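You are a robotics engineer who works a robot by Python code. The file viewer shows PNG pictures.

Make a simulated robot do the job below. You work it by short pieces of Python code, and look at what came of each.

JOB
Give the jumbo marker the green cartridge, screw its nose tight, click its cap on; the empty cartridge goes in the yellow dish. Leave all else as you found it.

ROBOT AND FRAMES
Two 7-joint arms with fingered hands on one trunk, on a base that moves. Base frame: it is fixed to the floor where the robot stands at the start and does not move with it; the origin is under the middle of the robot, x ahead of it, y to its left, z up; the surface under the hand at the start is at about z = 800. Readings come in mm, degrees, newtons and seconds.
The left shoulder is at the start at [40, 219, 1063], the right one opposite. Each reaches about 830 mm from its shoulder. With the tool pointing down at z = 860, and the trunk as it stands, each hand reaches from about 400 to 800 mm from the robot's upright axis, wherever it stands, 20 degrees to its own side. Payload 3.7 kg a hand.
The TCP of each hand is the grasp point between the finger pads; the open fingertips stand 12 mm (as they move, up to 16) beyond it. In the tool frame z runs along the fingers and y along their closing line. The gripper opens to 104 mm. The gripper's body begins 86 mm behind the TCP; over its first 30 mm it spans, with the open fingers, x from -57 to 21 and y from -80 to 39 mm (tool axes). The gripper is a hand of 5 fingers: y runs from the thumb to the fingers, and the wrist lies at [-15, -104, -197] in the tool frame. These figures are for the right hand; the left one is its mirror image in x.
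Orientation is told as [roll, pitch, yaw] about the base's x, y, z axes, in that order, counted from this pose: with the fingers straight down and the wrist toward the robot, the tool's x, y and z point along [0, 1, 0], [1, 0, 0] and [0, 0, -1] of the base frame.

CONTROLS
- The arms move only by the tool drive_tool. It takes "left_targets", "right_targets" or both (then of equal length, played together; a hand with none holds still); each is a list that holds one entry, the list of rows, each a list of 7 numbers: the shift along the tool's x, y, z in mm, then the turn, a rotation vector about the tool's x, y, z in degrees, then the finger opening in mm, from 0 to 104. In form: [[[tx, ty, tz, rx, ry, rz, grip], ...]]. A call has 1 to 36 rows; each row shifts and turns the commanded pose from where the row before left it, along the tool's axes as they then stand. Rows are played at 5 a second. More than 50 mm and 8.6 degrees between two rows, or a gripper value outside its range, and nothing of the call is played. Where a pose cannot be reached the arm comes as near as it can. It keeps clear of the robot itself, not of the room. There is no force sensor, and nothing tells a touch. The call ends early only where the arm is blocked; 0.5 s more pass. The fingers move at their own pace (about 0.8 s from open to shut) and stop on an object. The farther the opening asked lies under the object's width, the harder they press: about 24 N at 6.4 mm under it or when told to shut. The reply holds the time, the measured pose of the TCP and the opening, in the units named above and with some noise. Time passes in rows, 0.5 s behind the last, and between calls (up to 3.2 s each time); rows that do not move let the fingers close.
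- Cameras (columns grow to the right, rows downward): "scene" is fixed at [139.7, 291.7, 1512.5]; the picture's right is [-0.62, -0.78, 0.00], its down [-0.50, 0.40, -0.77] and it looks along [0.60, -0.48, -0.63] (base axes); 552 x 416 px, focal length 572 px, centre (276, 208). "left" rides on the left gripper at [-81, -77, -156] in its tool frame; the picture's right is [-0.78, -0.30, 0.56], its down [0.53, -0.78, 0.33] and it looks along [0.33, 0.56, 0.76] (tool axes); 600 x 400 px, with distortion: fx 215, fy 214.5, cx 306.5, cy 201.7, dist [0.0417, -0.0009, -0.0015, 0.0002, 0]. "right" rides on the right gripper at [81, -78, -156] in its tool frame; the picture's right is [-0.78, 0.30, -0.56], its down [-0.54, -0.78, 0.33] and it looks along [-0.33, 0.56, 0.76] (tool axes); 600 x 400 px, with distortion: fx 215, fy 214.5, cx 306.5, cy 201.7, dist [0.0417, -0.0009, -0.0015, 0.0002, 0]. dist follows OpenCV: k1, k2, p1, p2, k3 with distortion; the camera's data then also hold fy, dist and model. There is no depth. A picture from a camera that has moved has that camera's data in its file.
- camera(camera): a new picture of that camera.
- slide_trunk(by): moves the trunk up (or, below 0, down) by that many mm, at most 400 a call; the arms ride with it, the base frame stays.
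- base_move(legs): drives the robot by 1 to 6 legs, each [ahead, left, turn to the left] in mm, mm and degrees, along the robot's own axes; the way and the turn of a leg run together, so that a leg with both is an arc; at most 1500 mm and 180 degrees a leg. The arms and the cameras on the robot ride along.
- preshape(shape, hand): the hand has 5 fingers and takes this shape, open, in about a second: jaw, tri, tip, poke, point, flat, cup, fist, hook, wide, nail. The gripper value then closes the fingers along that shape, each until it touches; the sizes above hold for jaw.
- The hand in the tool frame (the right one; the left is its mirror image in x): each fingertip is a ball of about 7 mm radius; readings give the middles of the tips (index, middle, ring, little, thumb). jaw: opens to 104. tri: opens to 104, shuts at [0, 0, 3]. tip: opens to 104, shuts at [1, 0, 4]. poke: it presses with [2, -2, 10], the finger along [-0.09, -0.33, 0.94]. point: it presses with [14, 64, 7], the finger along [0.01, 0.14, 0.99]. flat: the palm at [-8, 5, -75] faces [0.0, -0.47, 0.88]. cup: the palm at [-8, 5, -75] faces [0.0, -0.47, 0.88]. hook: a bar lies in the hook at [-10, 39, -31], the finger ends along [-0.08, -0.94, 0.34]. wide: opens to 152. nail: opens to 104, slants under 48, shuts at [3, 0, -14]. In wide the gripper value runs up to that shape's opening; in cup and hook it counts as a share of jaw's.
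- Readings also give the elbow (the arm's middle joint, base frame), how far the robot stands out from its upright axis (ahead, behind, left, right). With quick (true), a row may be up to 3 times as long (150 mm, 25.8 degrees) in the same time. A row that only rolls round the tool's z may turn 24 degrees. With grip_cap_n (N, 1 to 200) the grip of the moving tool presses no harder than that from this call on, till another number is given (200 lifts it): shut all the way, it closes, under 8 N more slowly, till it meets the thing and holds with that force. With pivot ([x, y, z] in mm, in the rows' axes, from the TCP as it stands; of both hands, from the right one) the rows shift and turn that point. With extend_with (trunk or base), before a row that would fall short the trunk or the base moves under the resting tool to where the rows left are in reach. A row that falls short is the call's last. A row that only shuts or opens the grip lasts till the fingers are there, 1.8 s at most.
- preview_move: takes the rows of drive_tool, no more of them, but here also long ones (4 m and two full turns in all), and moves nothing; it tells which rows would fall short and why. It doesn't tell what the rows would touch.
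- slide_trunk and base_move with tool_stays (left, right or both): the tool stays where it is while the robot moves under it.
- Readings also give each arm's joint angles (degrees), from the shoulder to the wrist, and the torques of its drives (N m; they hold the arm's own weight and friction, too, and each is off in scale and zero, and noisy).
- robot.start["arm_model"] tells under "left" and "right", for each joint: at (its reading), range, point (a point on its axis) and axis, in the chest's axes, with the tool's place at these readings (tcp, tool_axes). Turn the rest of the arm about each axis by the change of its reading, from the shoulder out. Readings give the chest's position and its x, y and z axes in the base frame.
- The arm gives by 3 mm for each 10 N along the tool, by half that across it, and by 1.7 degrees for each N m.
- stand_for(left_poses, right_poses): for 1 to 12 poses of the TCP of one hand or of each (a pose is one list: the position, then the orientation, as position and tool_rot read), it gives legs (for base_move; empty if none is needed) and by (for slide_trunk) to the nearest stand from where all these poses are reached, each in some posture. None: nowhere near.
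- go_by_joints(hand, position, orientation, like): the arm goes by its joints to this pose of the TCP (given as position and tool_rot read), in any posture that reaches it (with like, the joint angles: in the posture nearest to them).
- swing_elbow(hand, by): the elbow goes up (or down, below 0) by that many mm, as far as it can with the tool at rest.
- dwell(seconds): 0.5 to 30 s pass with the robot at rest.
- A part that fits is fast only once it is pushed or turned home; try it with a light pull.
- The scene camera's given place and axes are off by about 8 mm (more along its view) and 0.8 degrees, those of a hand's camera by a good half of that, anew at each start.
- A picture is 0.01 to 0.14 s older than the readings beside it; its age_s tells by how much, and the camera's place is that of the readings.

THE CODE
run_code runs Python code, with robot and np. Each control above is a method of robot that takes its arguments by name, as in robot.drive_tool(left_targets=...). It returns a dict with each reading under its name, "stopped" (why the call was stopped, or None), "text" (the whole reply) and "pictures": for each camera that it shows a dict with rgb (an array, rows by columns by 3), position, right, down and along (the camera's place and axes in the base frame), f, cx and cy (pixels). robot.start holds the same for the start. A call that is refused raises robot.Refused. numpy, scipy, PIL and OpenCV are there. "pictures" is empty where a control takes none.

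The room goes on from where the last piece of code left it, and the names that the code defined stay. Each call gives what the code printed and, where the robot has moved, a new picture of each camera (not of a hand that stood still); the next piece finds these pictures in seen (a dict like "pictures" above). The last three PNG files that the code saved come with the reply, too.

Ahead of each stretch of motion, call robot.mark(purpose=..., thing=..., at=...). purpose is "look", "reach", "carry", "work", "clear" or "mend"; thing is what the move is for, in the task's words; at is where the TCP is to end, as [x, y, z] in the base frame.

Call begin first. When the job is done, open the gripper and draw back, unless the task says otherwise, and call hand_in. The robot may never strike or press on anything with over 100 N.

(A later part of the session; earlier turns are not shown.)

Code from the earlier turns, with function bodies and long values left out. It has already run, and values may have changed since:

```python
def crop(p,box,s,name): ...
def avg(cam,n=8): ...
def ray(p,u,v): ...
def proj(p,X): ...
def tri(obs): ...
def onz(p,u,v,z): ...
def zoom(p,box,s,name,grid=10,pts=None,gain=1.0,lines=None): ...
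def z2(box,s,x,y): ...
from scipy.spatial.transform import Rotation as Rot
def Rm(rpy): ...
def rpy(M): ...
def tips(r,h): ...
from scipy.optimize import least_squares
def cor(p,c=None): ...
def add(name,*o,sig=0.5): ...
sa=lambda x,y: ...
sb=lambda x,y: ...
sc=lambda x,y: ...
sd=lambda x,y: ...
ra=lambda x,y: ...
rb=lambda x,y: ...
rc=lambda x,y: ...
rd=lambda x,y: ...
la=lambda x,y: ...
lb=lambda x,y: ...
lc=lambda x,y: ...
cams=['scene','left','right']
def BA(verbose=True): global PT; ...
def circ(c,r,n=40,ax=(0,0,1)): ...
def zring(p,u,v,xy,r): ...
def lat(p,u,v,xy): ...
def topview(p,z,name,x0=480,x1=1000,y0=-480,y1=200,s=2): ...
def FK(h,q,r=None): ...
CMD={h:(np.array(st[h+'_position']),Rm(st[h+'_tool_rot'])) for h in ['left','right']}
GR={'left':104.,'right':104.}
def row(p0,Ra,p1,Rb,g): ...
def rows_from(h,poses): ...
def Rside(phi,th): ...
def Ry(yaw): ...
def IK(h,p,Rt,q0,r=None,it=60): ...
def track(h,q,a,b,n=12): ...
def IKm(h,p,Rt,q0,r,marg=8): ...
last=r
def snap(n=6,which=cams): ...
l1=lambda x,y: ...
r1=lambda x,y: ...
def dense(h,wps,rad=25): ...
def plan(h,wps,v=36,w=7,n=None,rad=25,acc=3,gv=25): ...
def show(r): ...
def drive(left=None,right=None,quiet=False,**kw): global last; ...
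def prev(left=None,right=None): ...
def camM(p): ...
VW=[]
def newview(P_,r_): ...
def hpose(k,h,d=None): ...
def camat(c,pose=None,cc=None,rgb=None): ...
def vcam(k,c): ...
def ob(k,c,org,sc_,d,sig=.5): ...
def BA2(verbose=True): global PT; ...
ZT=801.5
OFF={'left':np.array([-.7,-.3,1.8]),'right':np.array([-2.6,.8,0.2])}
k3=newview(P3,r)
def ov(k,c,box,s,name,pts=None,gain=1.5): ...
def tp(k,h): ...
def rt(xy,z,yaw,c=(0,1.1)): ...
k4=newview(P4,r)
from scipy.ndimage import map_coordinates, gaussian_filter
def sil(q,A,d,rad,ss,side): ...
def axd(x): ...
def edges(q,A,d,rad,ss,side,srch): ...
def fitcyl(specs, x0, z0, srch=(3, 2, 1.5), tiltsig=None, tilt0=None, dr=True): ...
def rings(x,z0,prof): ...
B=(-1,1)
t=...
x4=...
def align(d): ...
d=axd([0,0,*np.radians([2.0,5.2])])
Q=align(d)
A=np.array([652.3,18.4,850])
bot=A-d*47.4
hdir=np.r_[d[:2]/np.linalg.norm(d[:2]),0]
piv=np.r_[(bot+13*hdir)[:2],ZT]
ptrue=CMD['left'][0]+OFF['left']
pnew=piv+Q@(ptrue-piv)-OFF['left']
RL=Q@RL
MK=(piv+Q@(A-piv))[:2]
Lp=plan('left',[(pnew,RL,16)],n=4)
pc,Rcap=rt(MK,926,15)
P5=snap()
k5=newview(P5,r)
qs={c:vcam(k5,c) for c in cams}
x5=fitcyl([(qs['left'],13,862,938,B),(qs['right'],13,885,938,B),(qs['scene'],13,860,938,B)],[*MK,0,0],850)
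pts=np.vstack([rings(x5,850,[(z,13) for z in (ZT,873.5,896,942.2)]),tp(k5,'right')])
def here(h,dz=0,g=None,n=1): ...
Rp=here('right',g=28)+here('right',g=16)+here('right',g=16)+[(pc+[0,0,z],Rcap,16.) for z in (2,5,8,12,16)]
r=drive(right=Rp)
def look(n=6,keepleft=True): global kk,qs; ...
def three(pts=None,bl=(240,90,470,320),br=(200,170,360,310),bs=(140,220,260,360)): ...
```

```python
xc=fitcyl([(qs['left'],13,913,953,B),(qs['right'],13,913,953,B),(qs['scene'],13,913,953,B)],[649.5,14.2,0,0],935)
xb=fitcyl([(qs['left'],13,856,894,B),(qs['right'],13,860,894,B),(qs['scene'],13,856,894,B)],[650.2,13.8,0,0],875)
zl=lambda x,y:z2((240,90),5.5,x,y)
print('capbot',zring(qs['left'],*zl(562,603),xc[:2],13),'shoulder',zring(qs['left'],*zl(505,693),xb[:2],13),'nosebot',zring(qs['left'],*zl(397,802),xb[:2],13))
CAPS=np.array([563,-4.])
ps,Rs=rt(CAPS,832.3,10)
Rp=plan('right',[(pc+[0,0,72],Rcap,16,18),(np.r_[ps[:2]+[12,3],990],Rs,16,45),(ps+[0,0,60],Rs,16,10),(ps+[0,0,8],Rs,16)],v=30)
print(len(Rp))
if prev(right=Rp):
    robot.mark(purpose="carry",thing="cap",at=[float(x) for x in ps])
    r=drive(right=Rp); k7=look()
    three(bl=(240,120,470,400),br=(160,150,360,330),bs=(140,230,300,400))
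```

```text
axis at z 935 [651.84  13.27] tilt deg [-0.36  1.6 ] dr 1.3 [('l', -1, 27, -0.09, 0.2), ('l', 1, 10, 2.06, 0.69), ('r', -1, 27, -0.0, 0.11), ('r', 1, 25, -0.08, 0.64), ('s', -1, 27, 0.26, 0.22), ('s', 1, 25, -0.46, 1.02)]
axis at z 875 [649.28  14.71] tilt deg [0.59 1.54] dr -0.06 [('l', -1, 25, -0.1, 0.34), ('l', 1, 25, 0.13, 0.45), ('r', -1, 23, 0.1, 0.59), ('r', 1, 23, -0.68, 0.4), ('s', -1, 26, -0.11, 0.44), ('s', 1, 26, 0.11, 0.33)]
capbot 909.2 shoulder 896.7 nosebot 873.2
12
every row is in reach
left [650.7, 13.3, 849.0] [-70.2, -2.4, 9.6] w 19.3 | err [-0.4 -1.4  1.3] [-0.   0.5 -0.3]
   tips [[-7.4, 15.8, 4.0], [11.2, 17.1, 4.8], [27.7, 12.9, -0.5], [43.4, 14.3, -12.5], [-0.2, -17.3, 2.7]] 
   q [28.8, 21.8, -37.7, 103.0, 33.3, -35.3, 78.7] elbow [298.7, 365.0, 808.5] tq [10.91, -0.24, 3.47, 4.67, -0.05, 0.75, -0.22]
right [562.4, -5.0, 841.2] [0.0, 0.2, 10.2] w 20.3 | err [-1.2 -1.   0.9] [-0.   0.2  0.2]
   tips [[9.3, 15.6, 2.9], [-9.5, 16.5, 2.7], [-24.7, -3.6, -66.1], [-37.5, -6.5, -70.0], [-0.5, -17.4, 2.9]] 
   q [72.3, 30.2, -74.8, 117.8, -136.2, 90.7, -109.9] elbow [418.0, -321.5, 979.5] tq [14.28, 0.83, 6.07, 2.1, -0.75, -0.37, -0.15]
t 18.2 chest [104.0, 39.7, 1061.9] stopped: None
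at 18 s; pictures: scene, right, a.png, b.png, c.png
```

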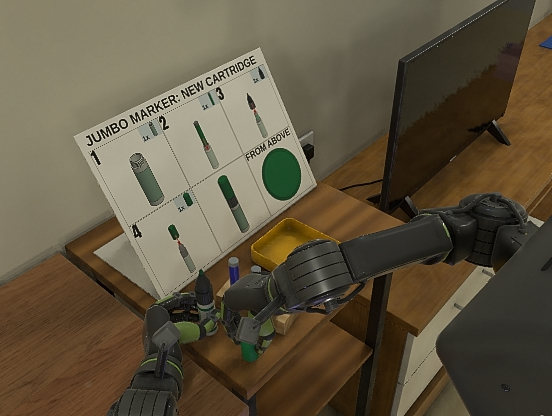

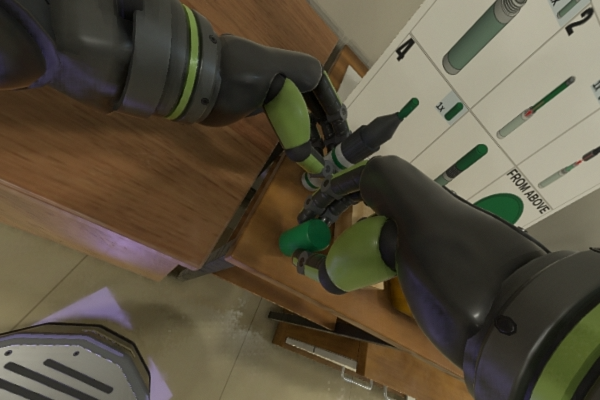

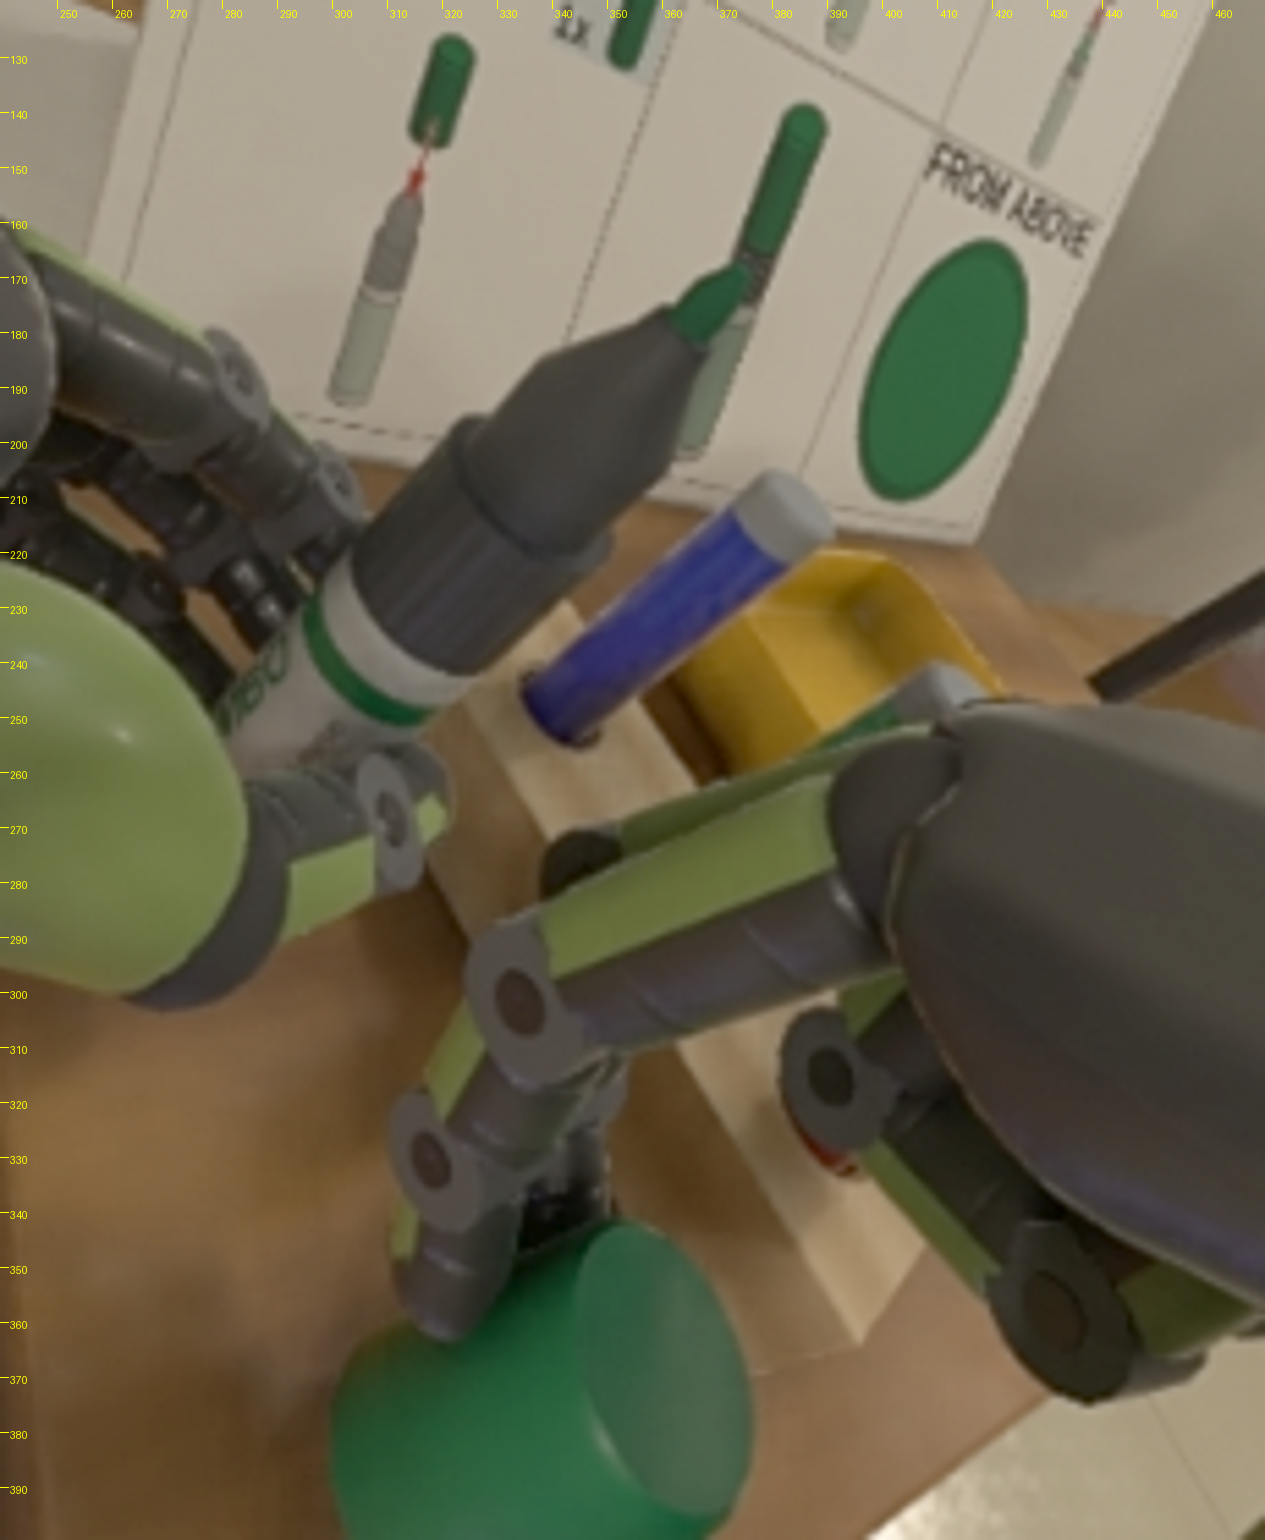

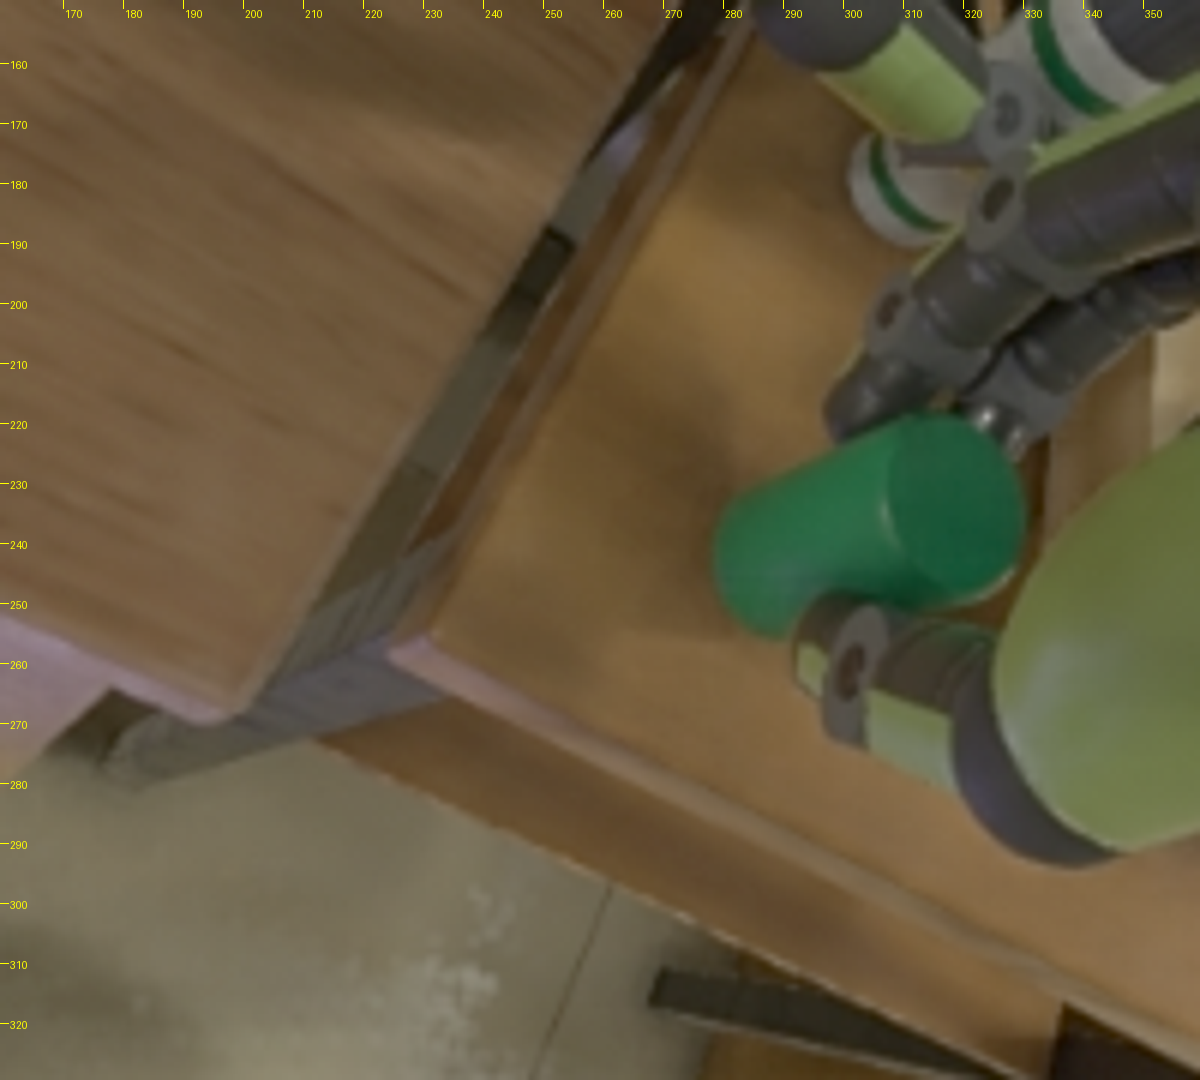

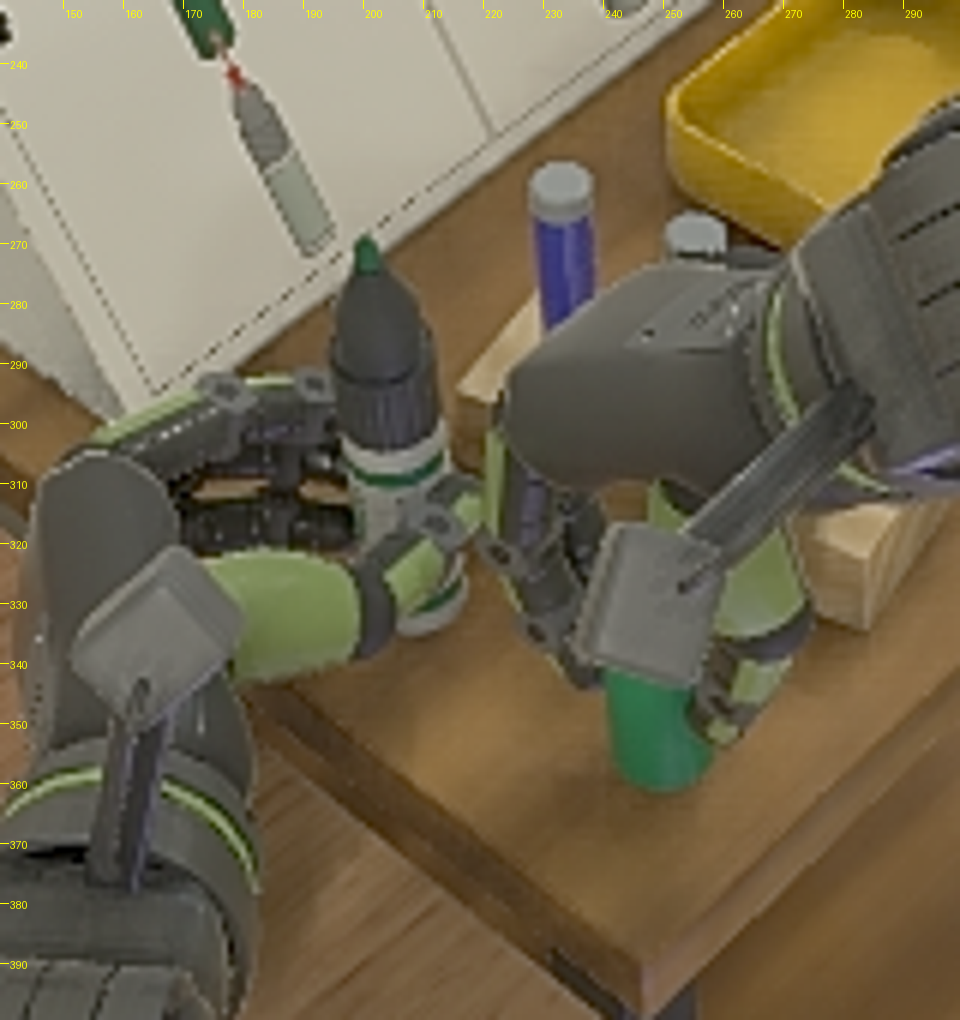

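```python
t=tri([(qs['left'],*z2((240,120),5.5,664,1368)),(qs['right'],*z2((160,150),6,956,508))]); print('cap top',t, 'tcp',hpose(kk,'right')[0])
print('cap bottom scene',zring(qs['scene'],*z2((140,230),6,662,791),t[0][:2],13),'right',zring(qs['right'],*z2((160,150),6,716,585),t[0][:2],13))
print('tFL',tri([(qs['right'],*z2((160,150),6,432,637)),(qs['scene'],*z2((140,230),6,646,963))]))
print('nib',tri([(qs['left'],*z2((240,120),5.5,744,268)),(qs['scene'],*z2((140,230),6,365,236))]))
xb=fitcyl([(qs['left'],13,856,894,B),(qs['right'],13,862,894,(1,-1)),(qs['scene'],13,856,894,B)],[650.2,13.8,0,0],885,dr=False)
pts=rings(xb,885,[(ZT,13),(873.5,13),(896,13),(896,10.7),(910,10.7),(927,4),(939,.5)])
ov(kk,'right',(290,80,440,200),8,'b.png',pts); ov(kk,'left',(280,150,400,270),8,'a.png',pts)
```

```text
cap top (array([564.2,  -4.5, 856.2]), [0.1, 0.1]) tcp [563.04319686  -4.22106794 841.04044259]
cap bottom scene 809.5 right 808.8
tFL (array([524.1,  32.2, 798.9]), [0.4, 0.4])
nib (array([649.4,  15.3, 934.9]), [0.1, 0.1])
axis at z 885 [648.57  15.33] tilt deg [-0.7   1.21] dr -0.0 [('l', -1, 25, -0.09, 0.44), ('l', 1, 26, 0.14, 0.47), ('r', 1, 20, 0.18, 0.52), ('r', -1, 20, 0.06, 0.2), ('s', -1, 26, -0.11, 0.5), ('s', 1, 26, -0.1, 0.42)]
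at 18 s; pictures: b.png, a.png
```

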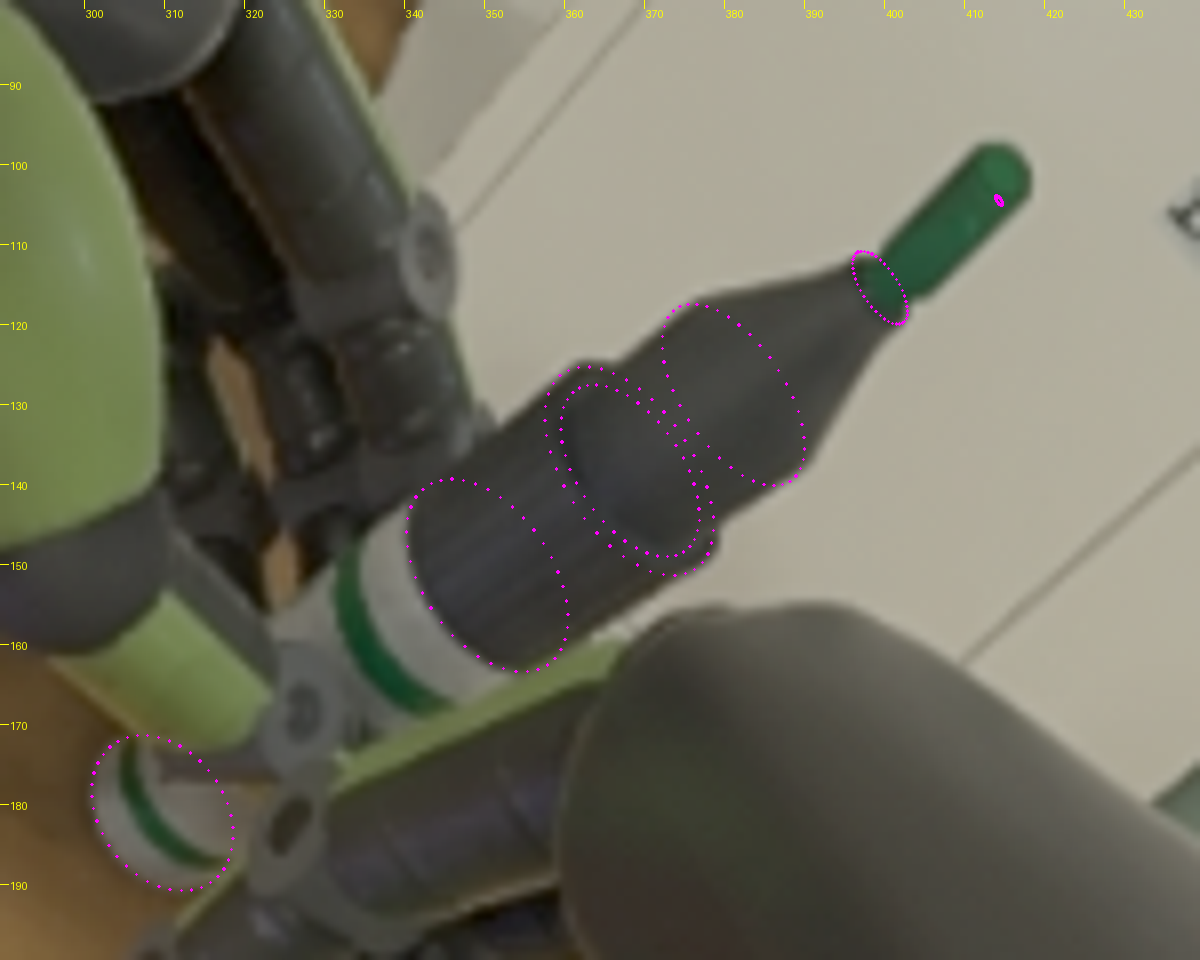

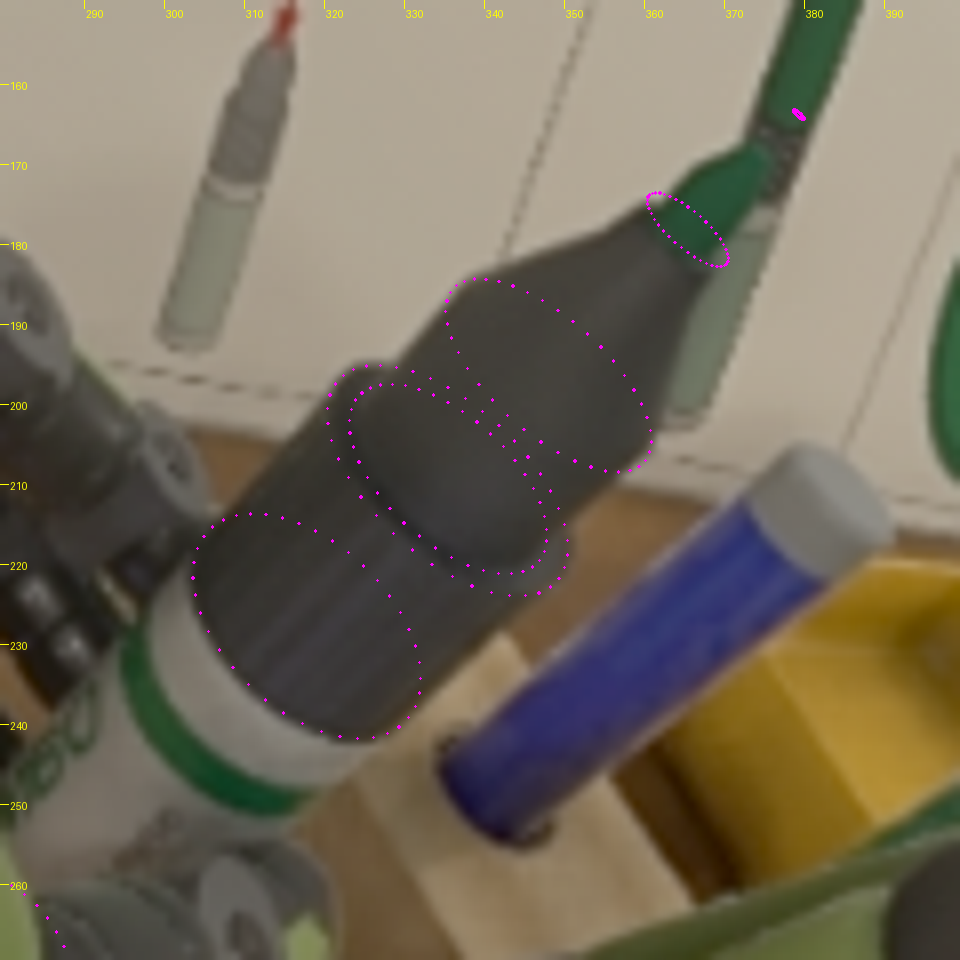

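```python
print('L index PIP top',tri([(qs['scene'],*z2((140,230),6,220,383)),(qs['left'],*z2((240,120),5.5,238,372)),(qs['right'],*z2((290,80),8,428,255))]))
print('L palm top',tri([(qs['scene'],*z2((140,230),6,100,460)),(qs['right'],*z2((290,80),8,205,20))]))
pcs=CMD['right'][0]-[0,0,9]; Rcs=CMD['right'][1]
NK=np.array([649.1,15.0]); OFF['right']=np.array([-1.1,-0.7,0.3])
Y0=-66
pn,Rn=rt(NK,890,Y0)
save=(CMD['right'],GR['right'])
t=robot.preview_move(right_targets=[rows_from('right',[(pcs+[0,0,130],Rcs,40),(pn+[0,0,70],Rn,40),(pn,Rn,40)]+[(*rt(NK,890,y),40) for y in (-45,-20,0,20,40,50,56,62,70)])])['text']; print(t)
robot.mark(purpose="carry",thing="cap",at=[float(x) for x in pcs])
r=drive(right=[(pcs+[0,0,z],Rcs,16.) for z in (5,2,0)]+[(pcs,Rcs,27.),(pcs,Rcs,38.)])
k8=look(); three(bl=(240,220,470,400),br=(200,150,360,330),bs=(200,290,300,400))
```

```text
L index PIP top (array([679.4,  44.6, 877.1]), [1.1, 1.1, 0.8])
L palm top (array([674.7,  82. , 878.7]), [1.5, 1.5])
right hand would fall short: row 10, 11, 12 (row 10: joint 7 at its end (1 is at the shoulder); short by 1.0 mm and 3.0 degrees; another posture of the arm reaches the last pose; with extend_with the robot looks for a place from which the rows are in reach)
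right fingertips at the last pose, as now bent (base frame): [[646.0, 32.0, 887.0], [663.0, 25.0, 887.0], [671.0, 1.0, 956.0], [682.0, -5.0, 960.0], [643.0, -3.0, 887.0]]
left [650.7, 13.3, 849.0] [-70.2, -2.4, 9.6] w 19.3 | err [-0.4 -1.4  1.3] [-0.   0.5 -0.3]
   tips [[-7.4, 15.8, 4.0], [11.2, 17.1, 4.8], [27.7, 12.9, -0.5], [43.4, 14.3, -12.5], [-0.2, -17.3, 2.7]] 
   q [28.8, 21.8, -37.7, 103.0, 33.3, -35.3, 78.6] elbow [298.7, 365.0, 808.5] tq [10.92, 0.31, 3.47, 4.76, -0.03, 0.68, -0.22]
right [562.1, -4.3, 832.3] [0.0, 0.2, 10.2] w 38.8 | err [-1.5 -0.3  1. ] [-0.   0.2  0.2]
   tips [[8.5, 26.4, 3.0], [-8.8, 24.8, 3.9], [-24.7, -7.1, -57.6], [-35.7, -9.2, -63.4], [-0.6, -27.1, 3.3]] 
   q [71.4, 30.3, -75.6, 117.6, -137.4, 89.9, -109.6] elbow [414.1, -321.9, 976.9] tq [13.74, 1.35, 5.47, 1.87, -0.78, -0.35, -0.18]
t 20.3 chest [103.9, 39.7, 1061.9] stopped: None
at 20 s; pictures: scene, right, a.png, b.png, c.png
```

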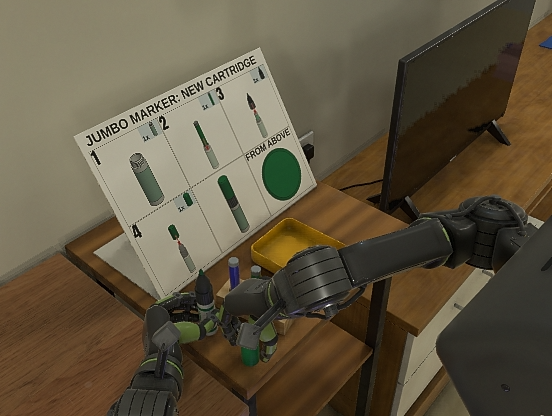

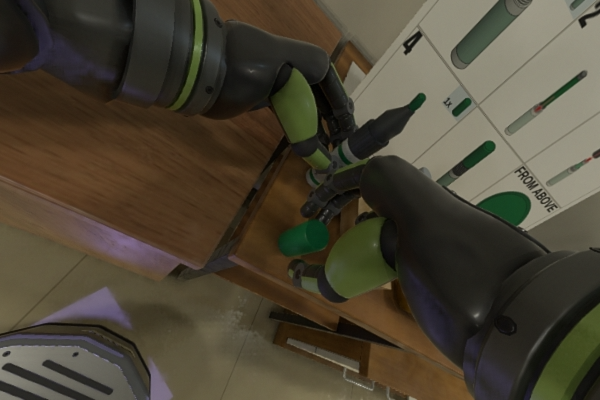

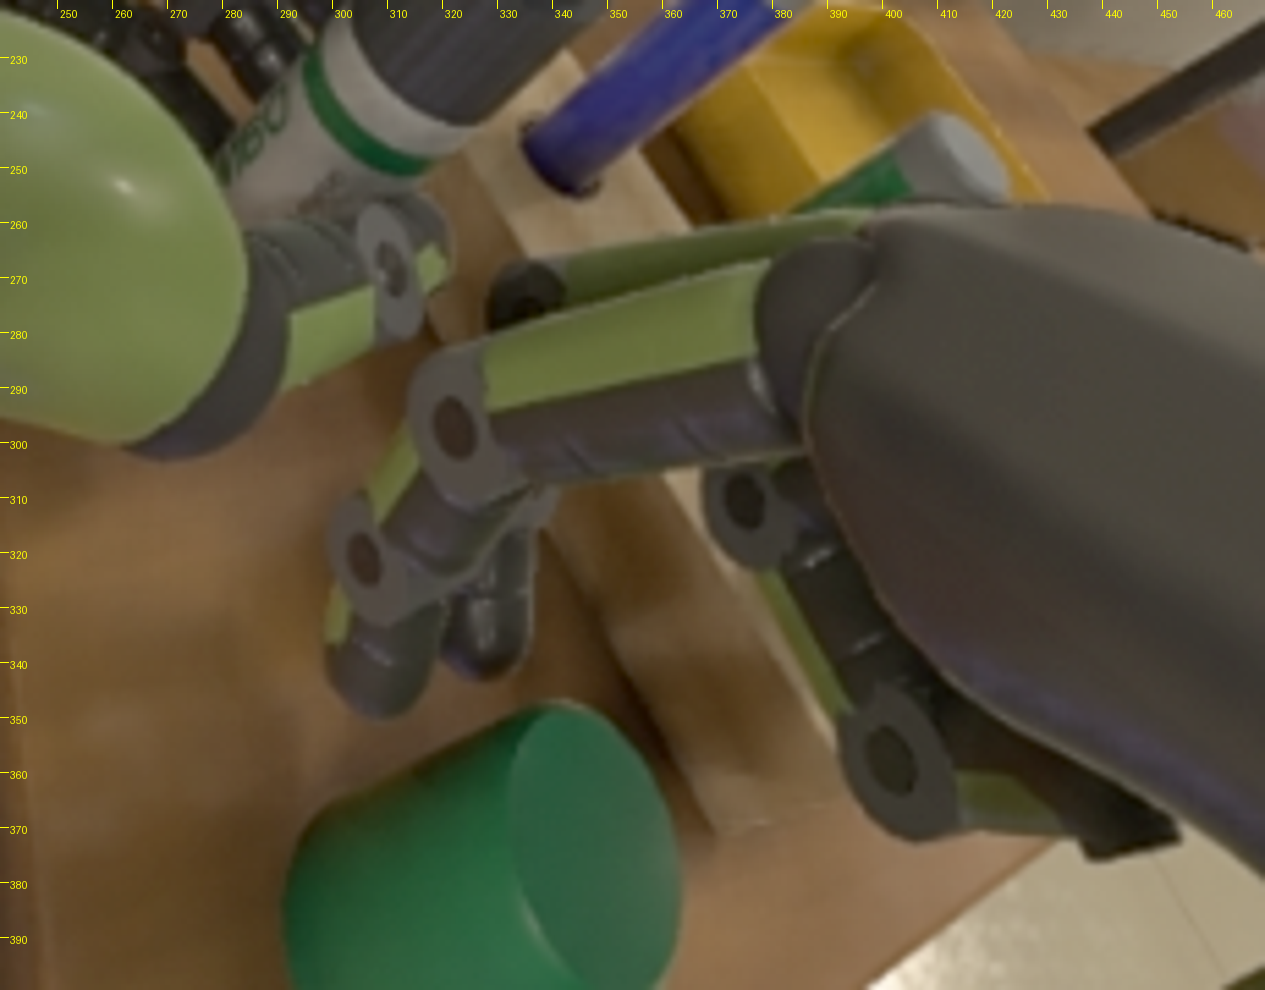

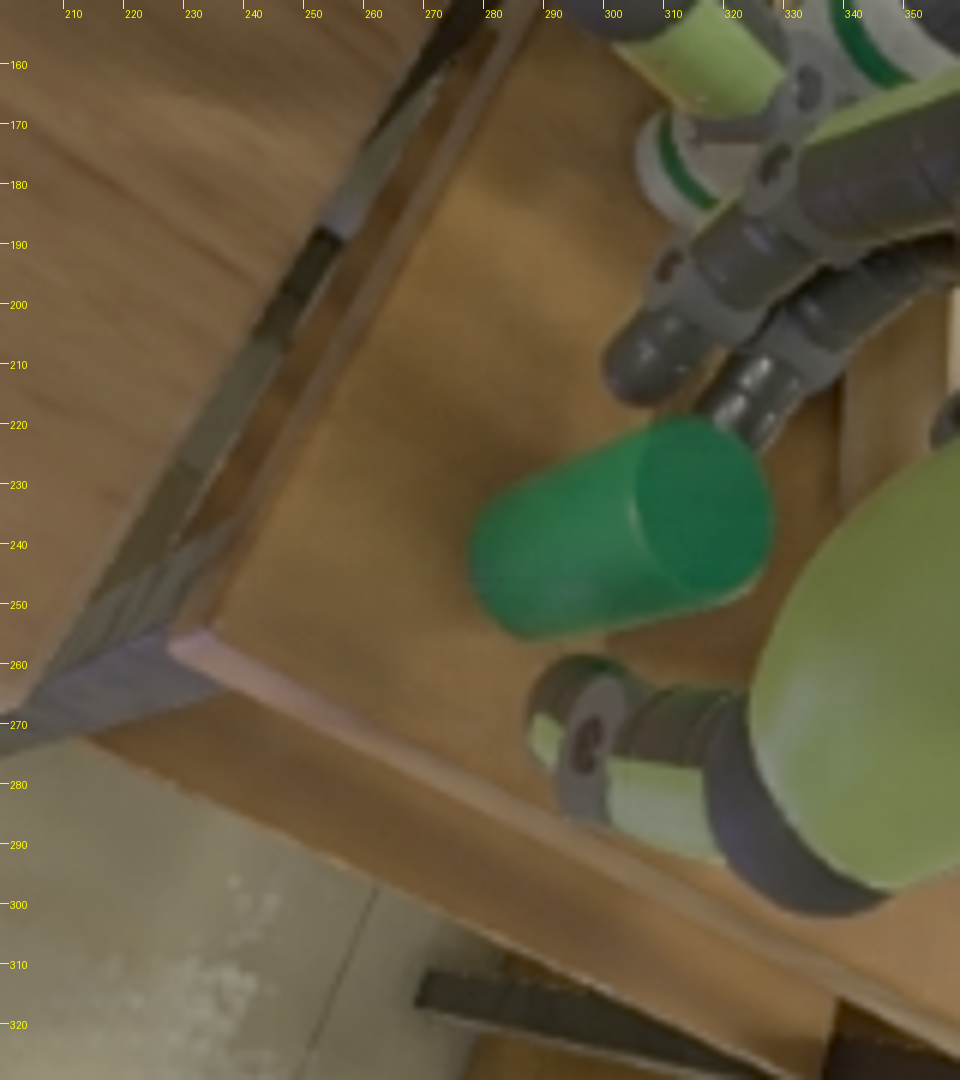

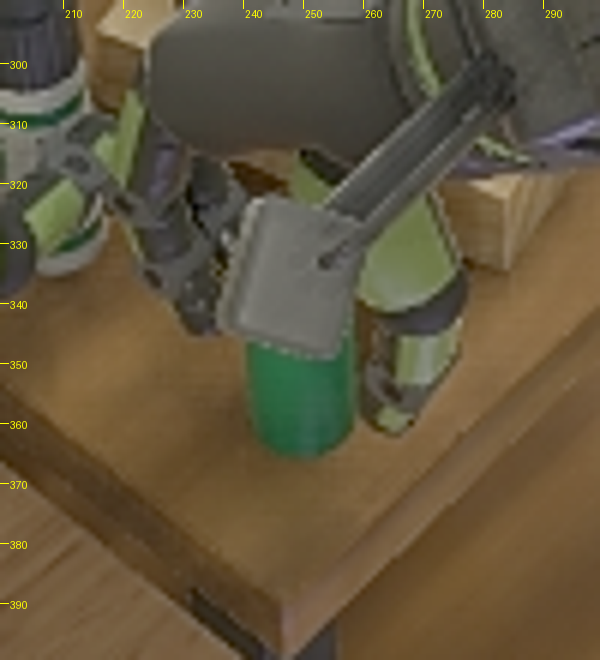

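```python
t=tri([(qs['left'],*z2((240,220),5.5,597,862)),(qs['right'],*z2((200,150),6,706,510))]); print('cap top',t)
CAPpos=t[0]
Rp=plan('right',[(pcs+[0,0,55],Rcs,40,15),(np.r_[pcs[:2]+[12,3],965],Ry(-12),40,40),(pn+[0,0,85],Ry(-56),42,22),(pn+[0,0,45],Rn,42,10),(pn+[0,0,2],Rn,40)],v=32,w=7.5)
print(len(Rp))
if prev(right=Rp):
    robot.mark(purpose="reach",thing="nose",at=[float(x) for x in pn])
    r=drive(right=Rp); k9=look()
    prof=[(873.5,13),(896,13),(896,10.7),(910,10.7),(926,4)]
    three(np.vstack([rings([*NK,0,0],885,prof),tp(kk,'right')]),bl=(240,110,470,320))
```

```text
cap top (array([562.7,  -3.8, 845.8]), [0.7, 0.7])
16
every row is in reach
left [650.9, 13.5, 848.9] [-70.3, -2.5, 9.5] w 19.3 | err [-0.2 -1.2  1.2] [-0.1  0.3 -0.4]
   tips [[-7.4, 15.8, 4.0], [11.2, 17.1, 4.8], [27.7, 12.9, -0.5], [43.4, 14.3, -12.5], [-0.2, -17.3, 2.7]] 
   q [28.9, 21.7, -37.6, 103.2, 33.2, -35.5, 78.7] elbow [298.5, 366.4, 803.7] tq [10.53, 0.76, 3.19, 4.18, -0.08, 0.39, -0.17]
right [649.0, 16.3, 892.5] [-0.2, 0.1, -65.9] w 42.3 | err [-0.8 -0.4  0.8] [0.  0.2 0.1]
   tips [[9.2, 26.7, 3.2], [-8.2, 28.0, 4.6], [-25.2, -6.0, -56.2], [-35.7, -7.6, -62.5], [0.1, -27.7, 3.6]] 
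   q [103.0, -1.6, -105.0, 66.2, -99.8, 105.9, -51.1] elbow [450.3, -150.9, 1126.5] tq [17.65, 2.67, 4.3, -1.45, -0.62, 0.38, -0.08]
t 24.4 chest [103.9, 40.1, 1061.2] stopped: None
at 24 s; pictures: scene, right, a.png, b.png, c.png
```

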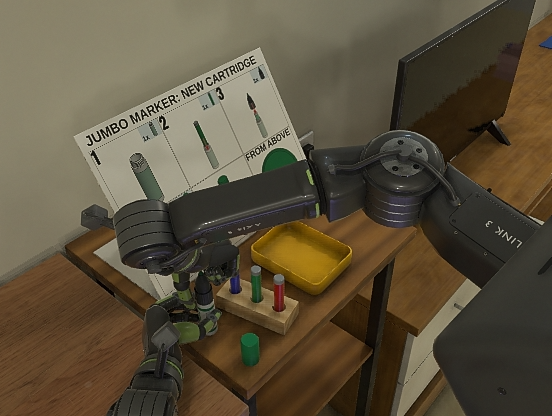

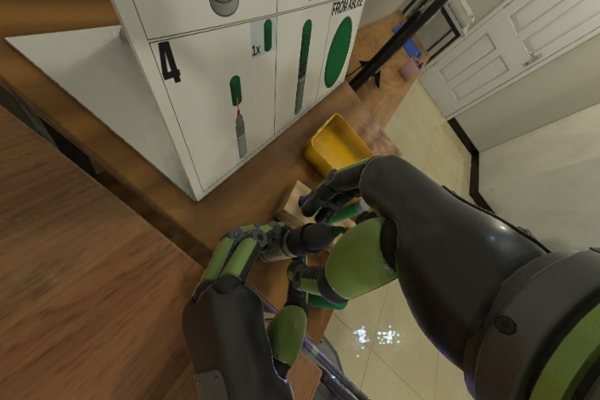

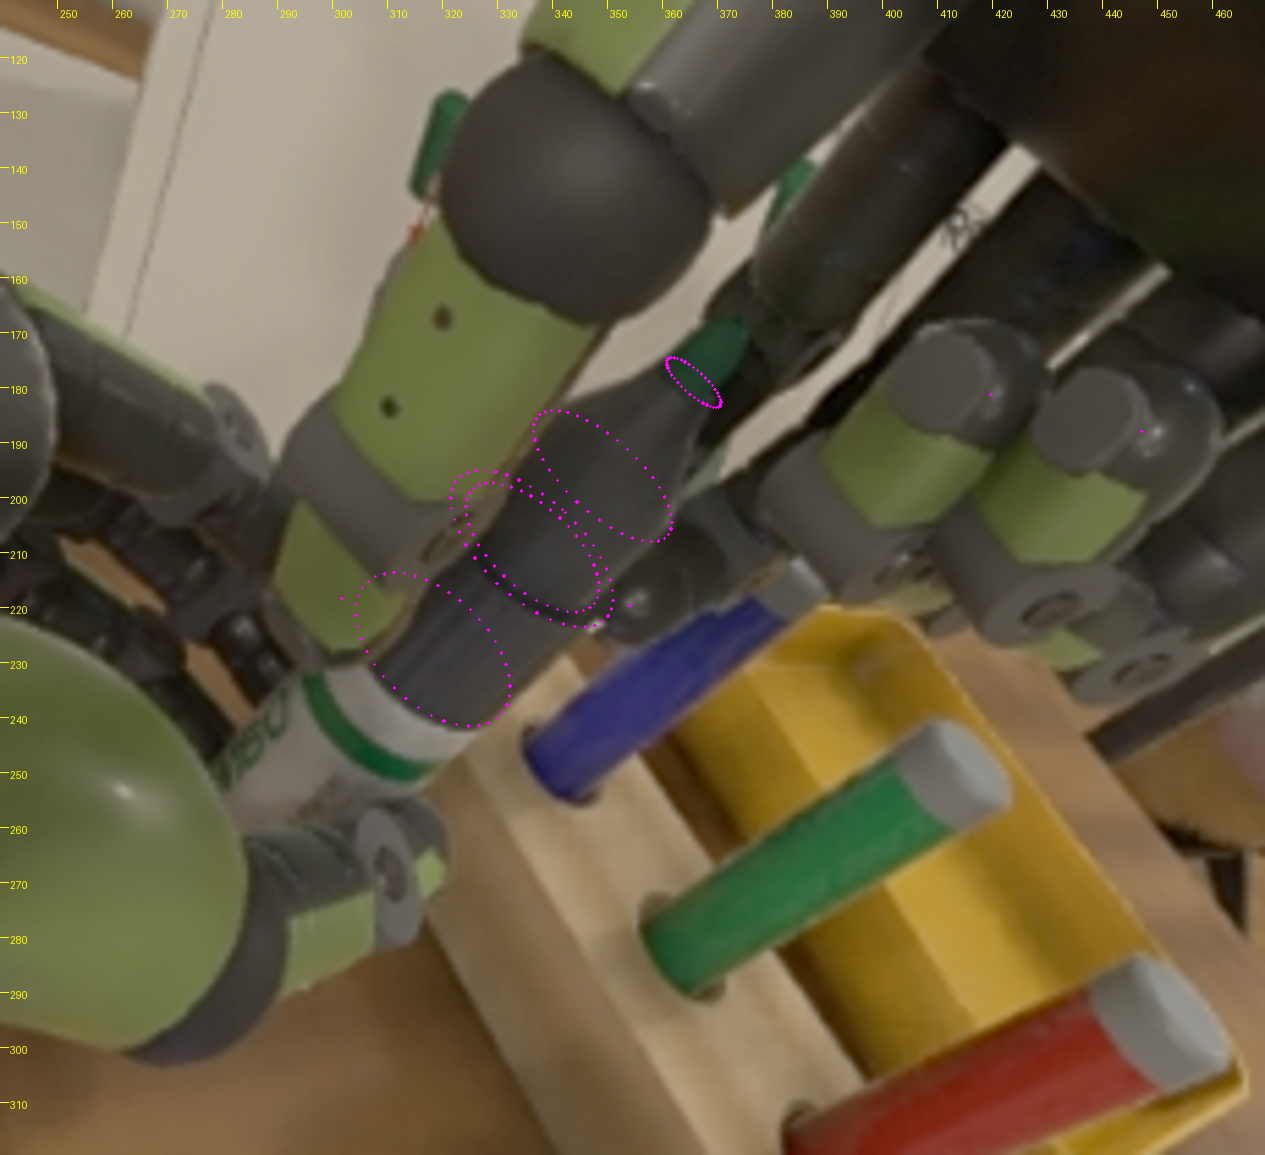

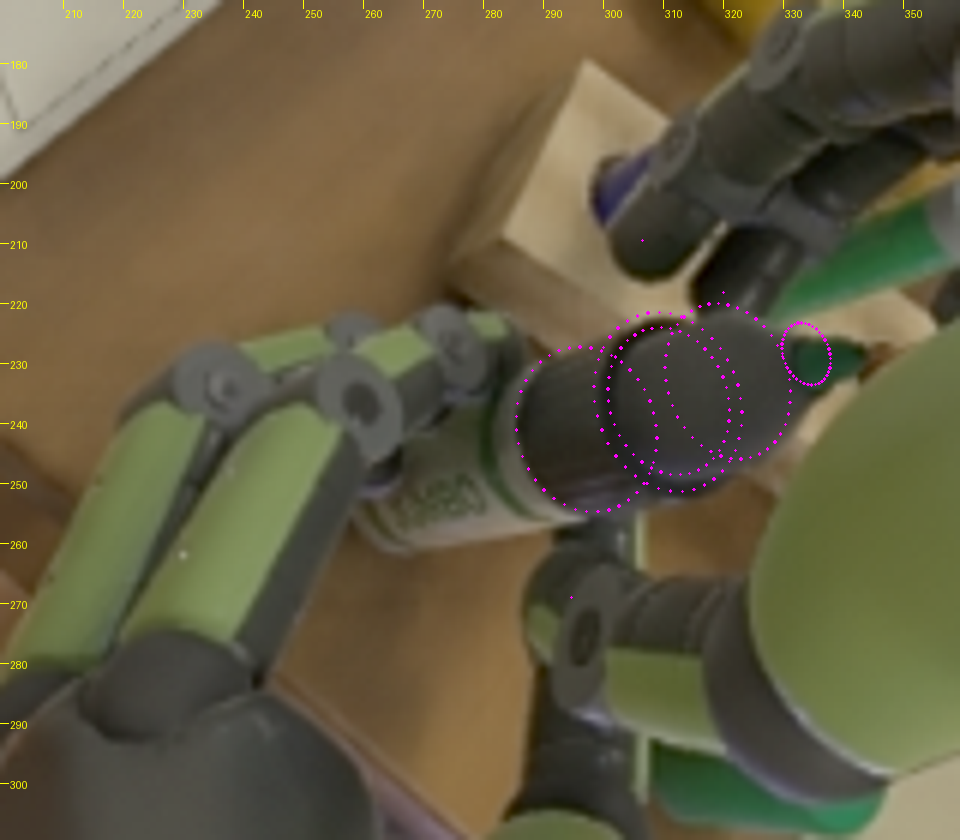

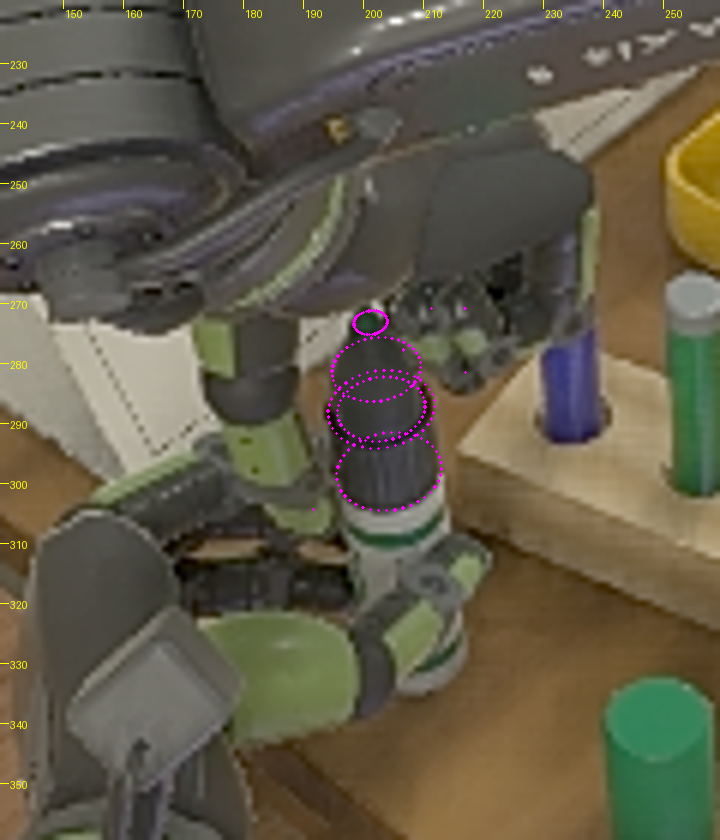

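```python
def ease(n,acc=2.5):
    k=np.arange(n); p=np.minimum(1,np.minimum((k+.8)/acc,(n-k-.2)/acc)); return np.cumsum(p)/p.sum()
CEN=(-0.2,1.1)
def turn(y0,y1,z0,z1,g,xy=None,wmax=8.3):
    n=2
    while np.diff(np.r_[0,ease(n)]).max()*abs(y1-y0)>wmax: n+=1
    return [(*rt(NK if xy is None else xy,z0+(z1-z0)*u,y0+(y1-y0)*u,CEN),float(g)) for u in ease(n)]
NK=np.array([649.0,15.3]); ZN=889.5; Y1=48
p0,Rn=rt(NK,ZN,Y0,CEN)
Rp=[(p0,Rn,33.),(p0,Rn,16.)]+turn(Y0,Y1,ZN,ZN+1,16)
print(len(Rp))
if prev(right=Rp):
    robot.mark(purpose="work",thing="nose",at=[float(x) for x in Rp[-1][0]])
    r=drive(right=Rp); k10=look()
    three(np.vstack([rings([*NK,0,0],885,prof[:1])]),bl=(240,110,470,320))
```

```text
18
every row is in reach
left [651.3, 13.0, 849.0] [-70.2, -2.5, 9.5] w 19.8 | err [ 0.2 -1.7  1.3] [-0.   0.4 -0.4]
   tips [[-4.9, 15.9, 4.5], [11.2, 16.9, 2.8], [27.7, 12.9, -0.5], [43.4, 14.3, -12.5], [-0.4, -17.8, 1.8]] 
   q [28.9, 21.7, -37.6, 103.2, 33.1, -35.6, 78.7] elbow [298.5, 366.4, 803.7] tq [10.25, 0.59, 3.16, 4.18, 0.03, 0.34, -0.19]
right [649.3, 13.0, 891.0] [0.1, 0.2, 47.8] w 20.9 | err [ 0.1 -2.3  0.8] [-0.1  0.2 -0.2]
   tips [[8.9, 17.3, 2.7], [-8.5, 17.7, 3.6], [-24.5, -4.2, -66.6], [-36.8, -6.1, -70.6], [-0.5, -16.2, 1.8]] 
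   q [99.7, 29.4, -98.6, 90.3, -91.2, 50.4, -163.7] elbow [425.1, -316.9, 1107.0] tq [17.65, 1.15, 7.49, -1.0, -0.38, -1.09, -0.13]
t 29.6 chest [104.0, 39.2, 1061.1] stopped: None
at 30 s; pictures: scene, right, a.png, b.png, c.png
```

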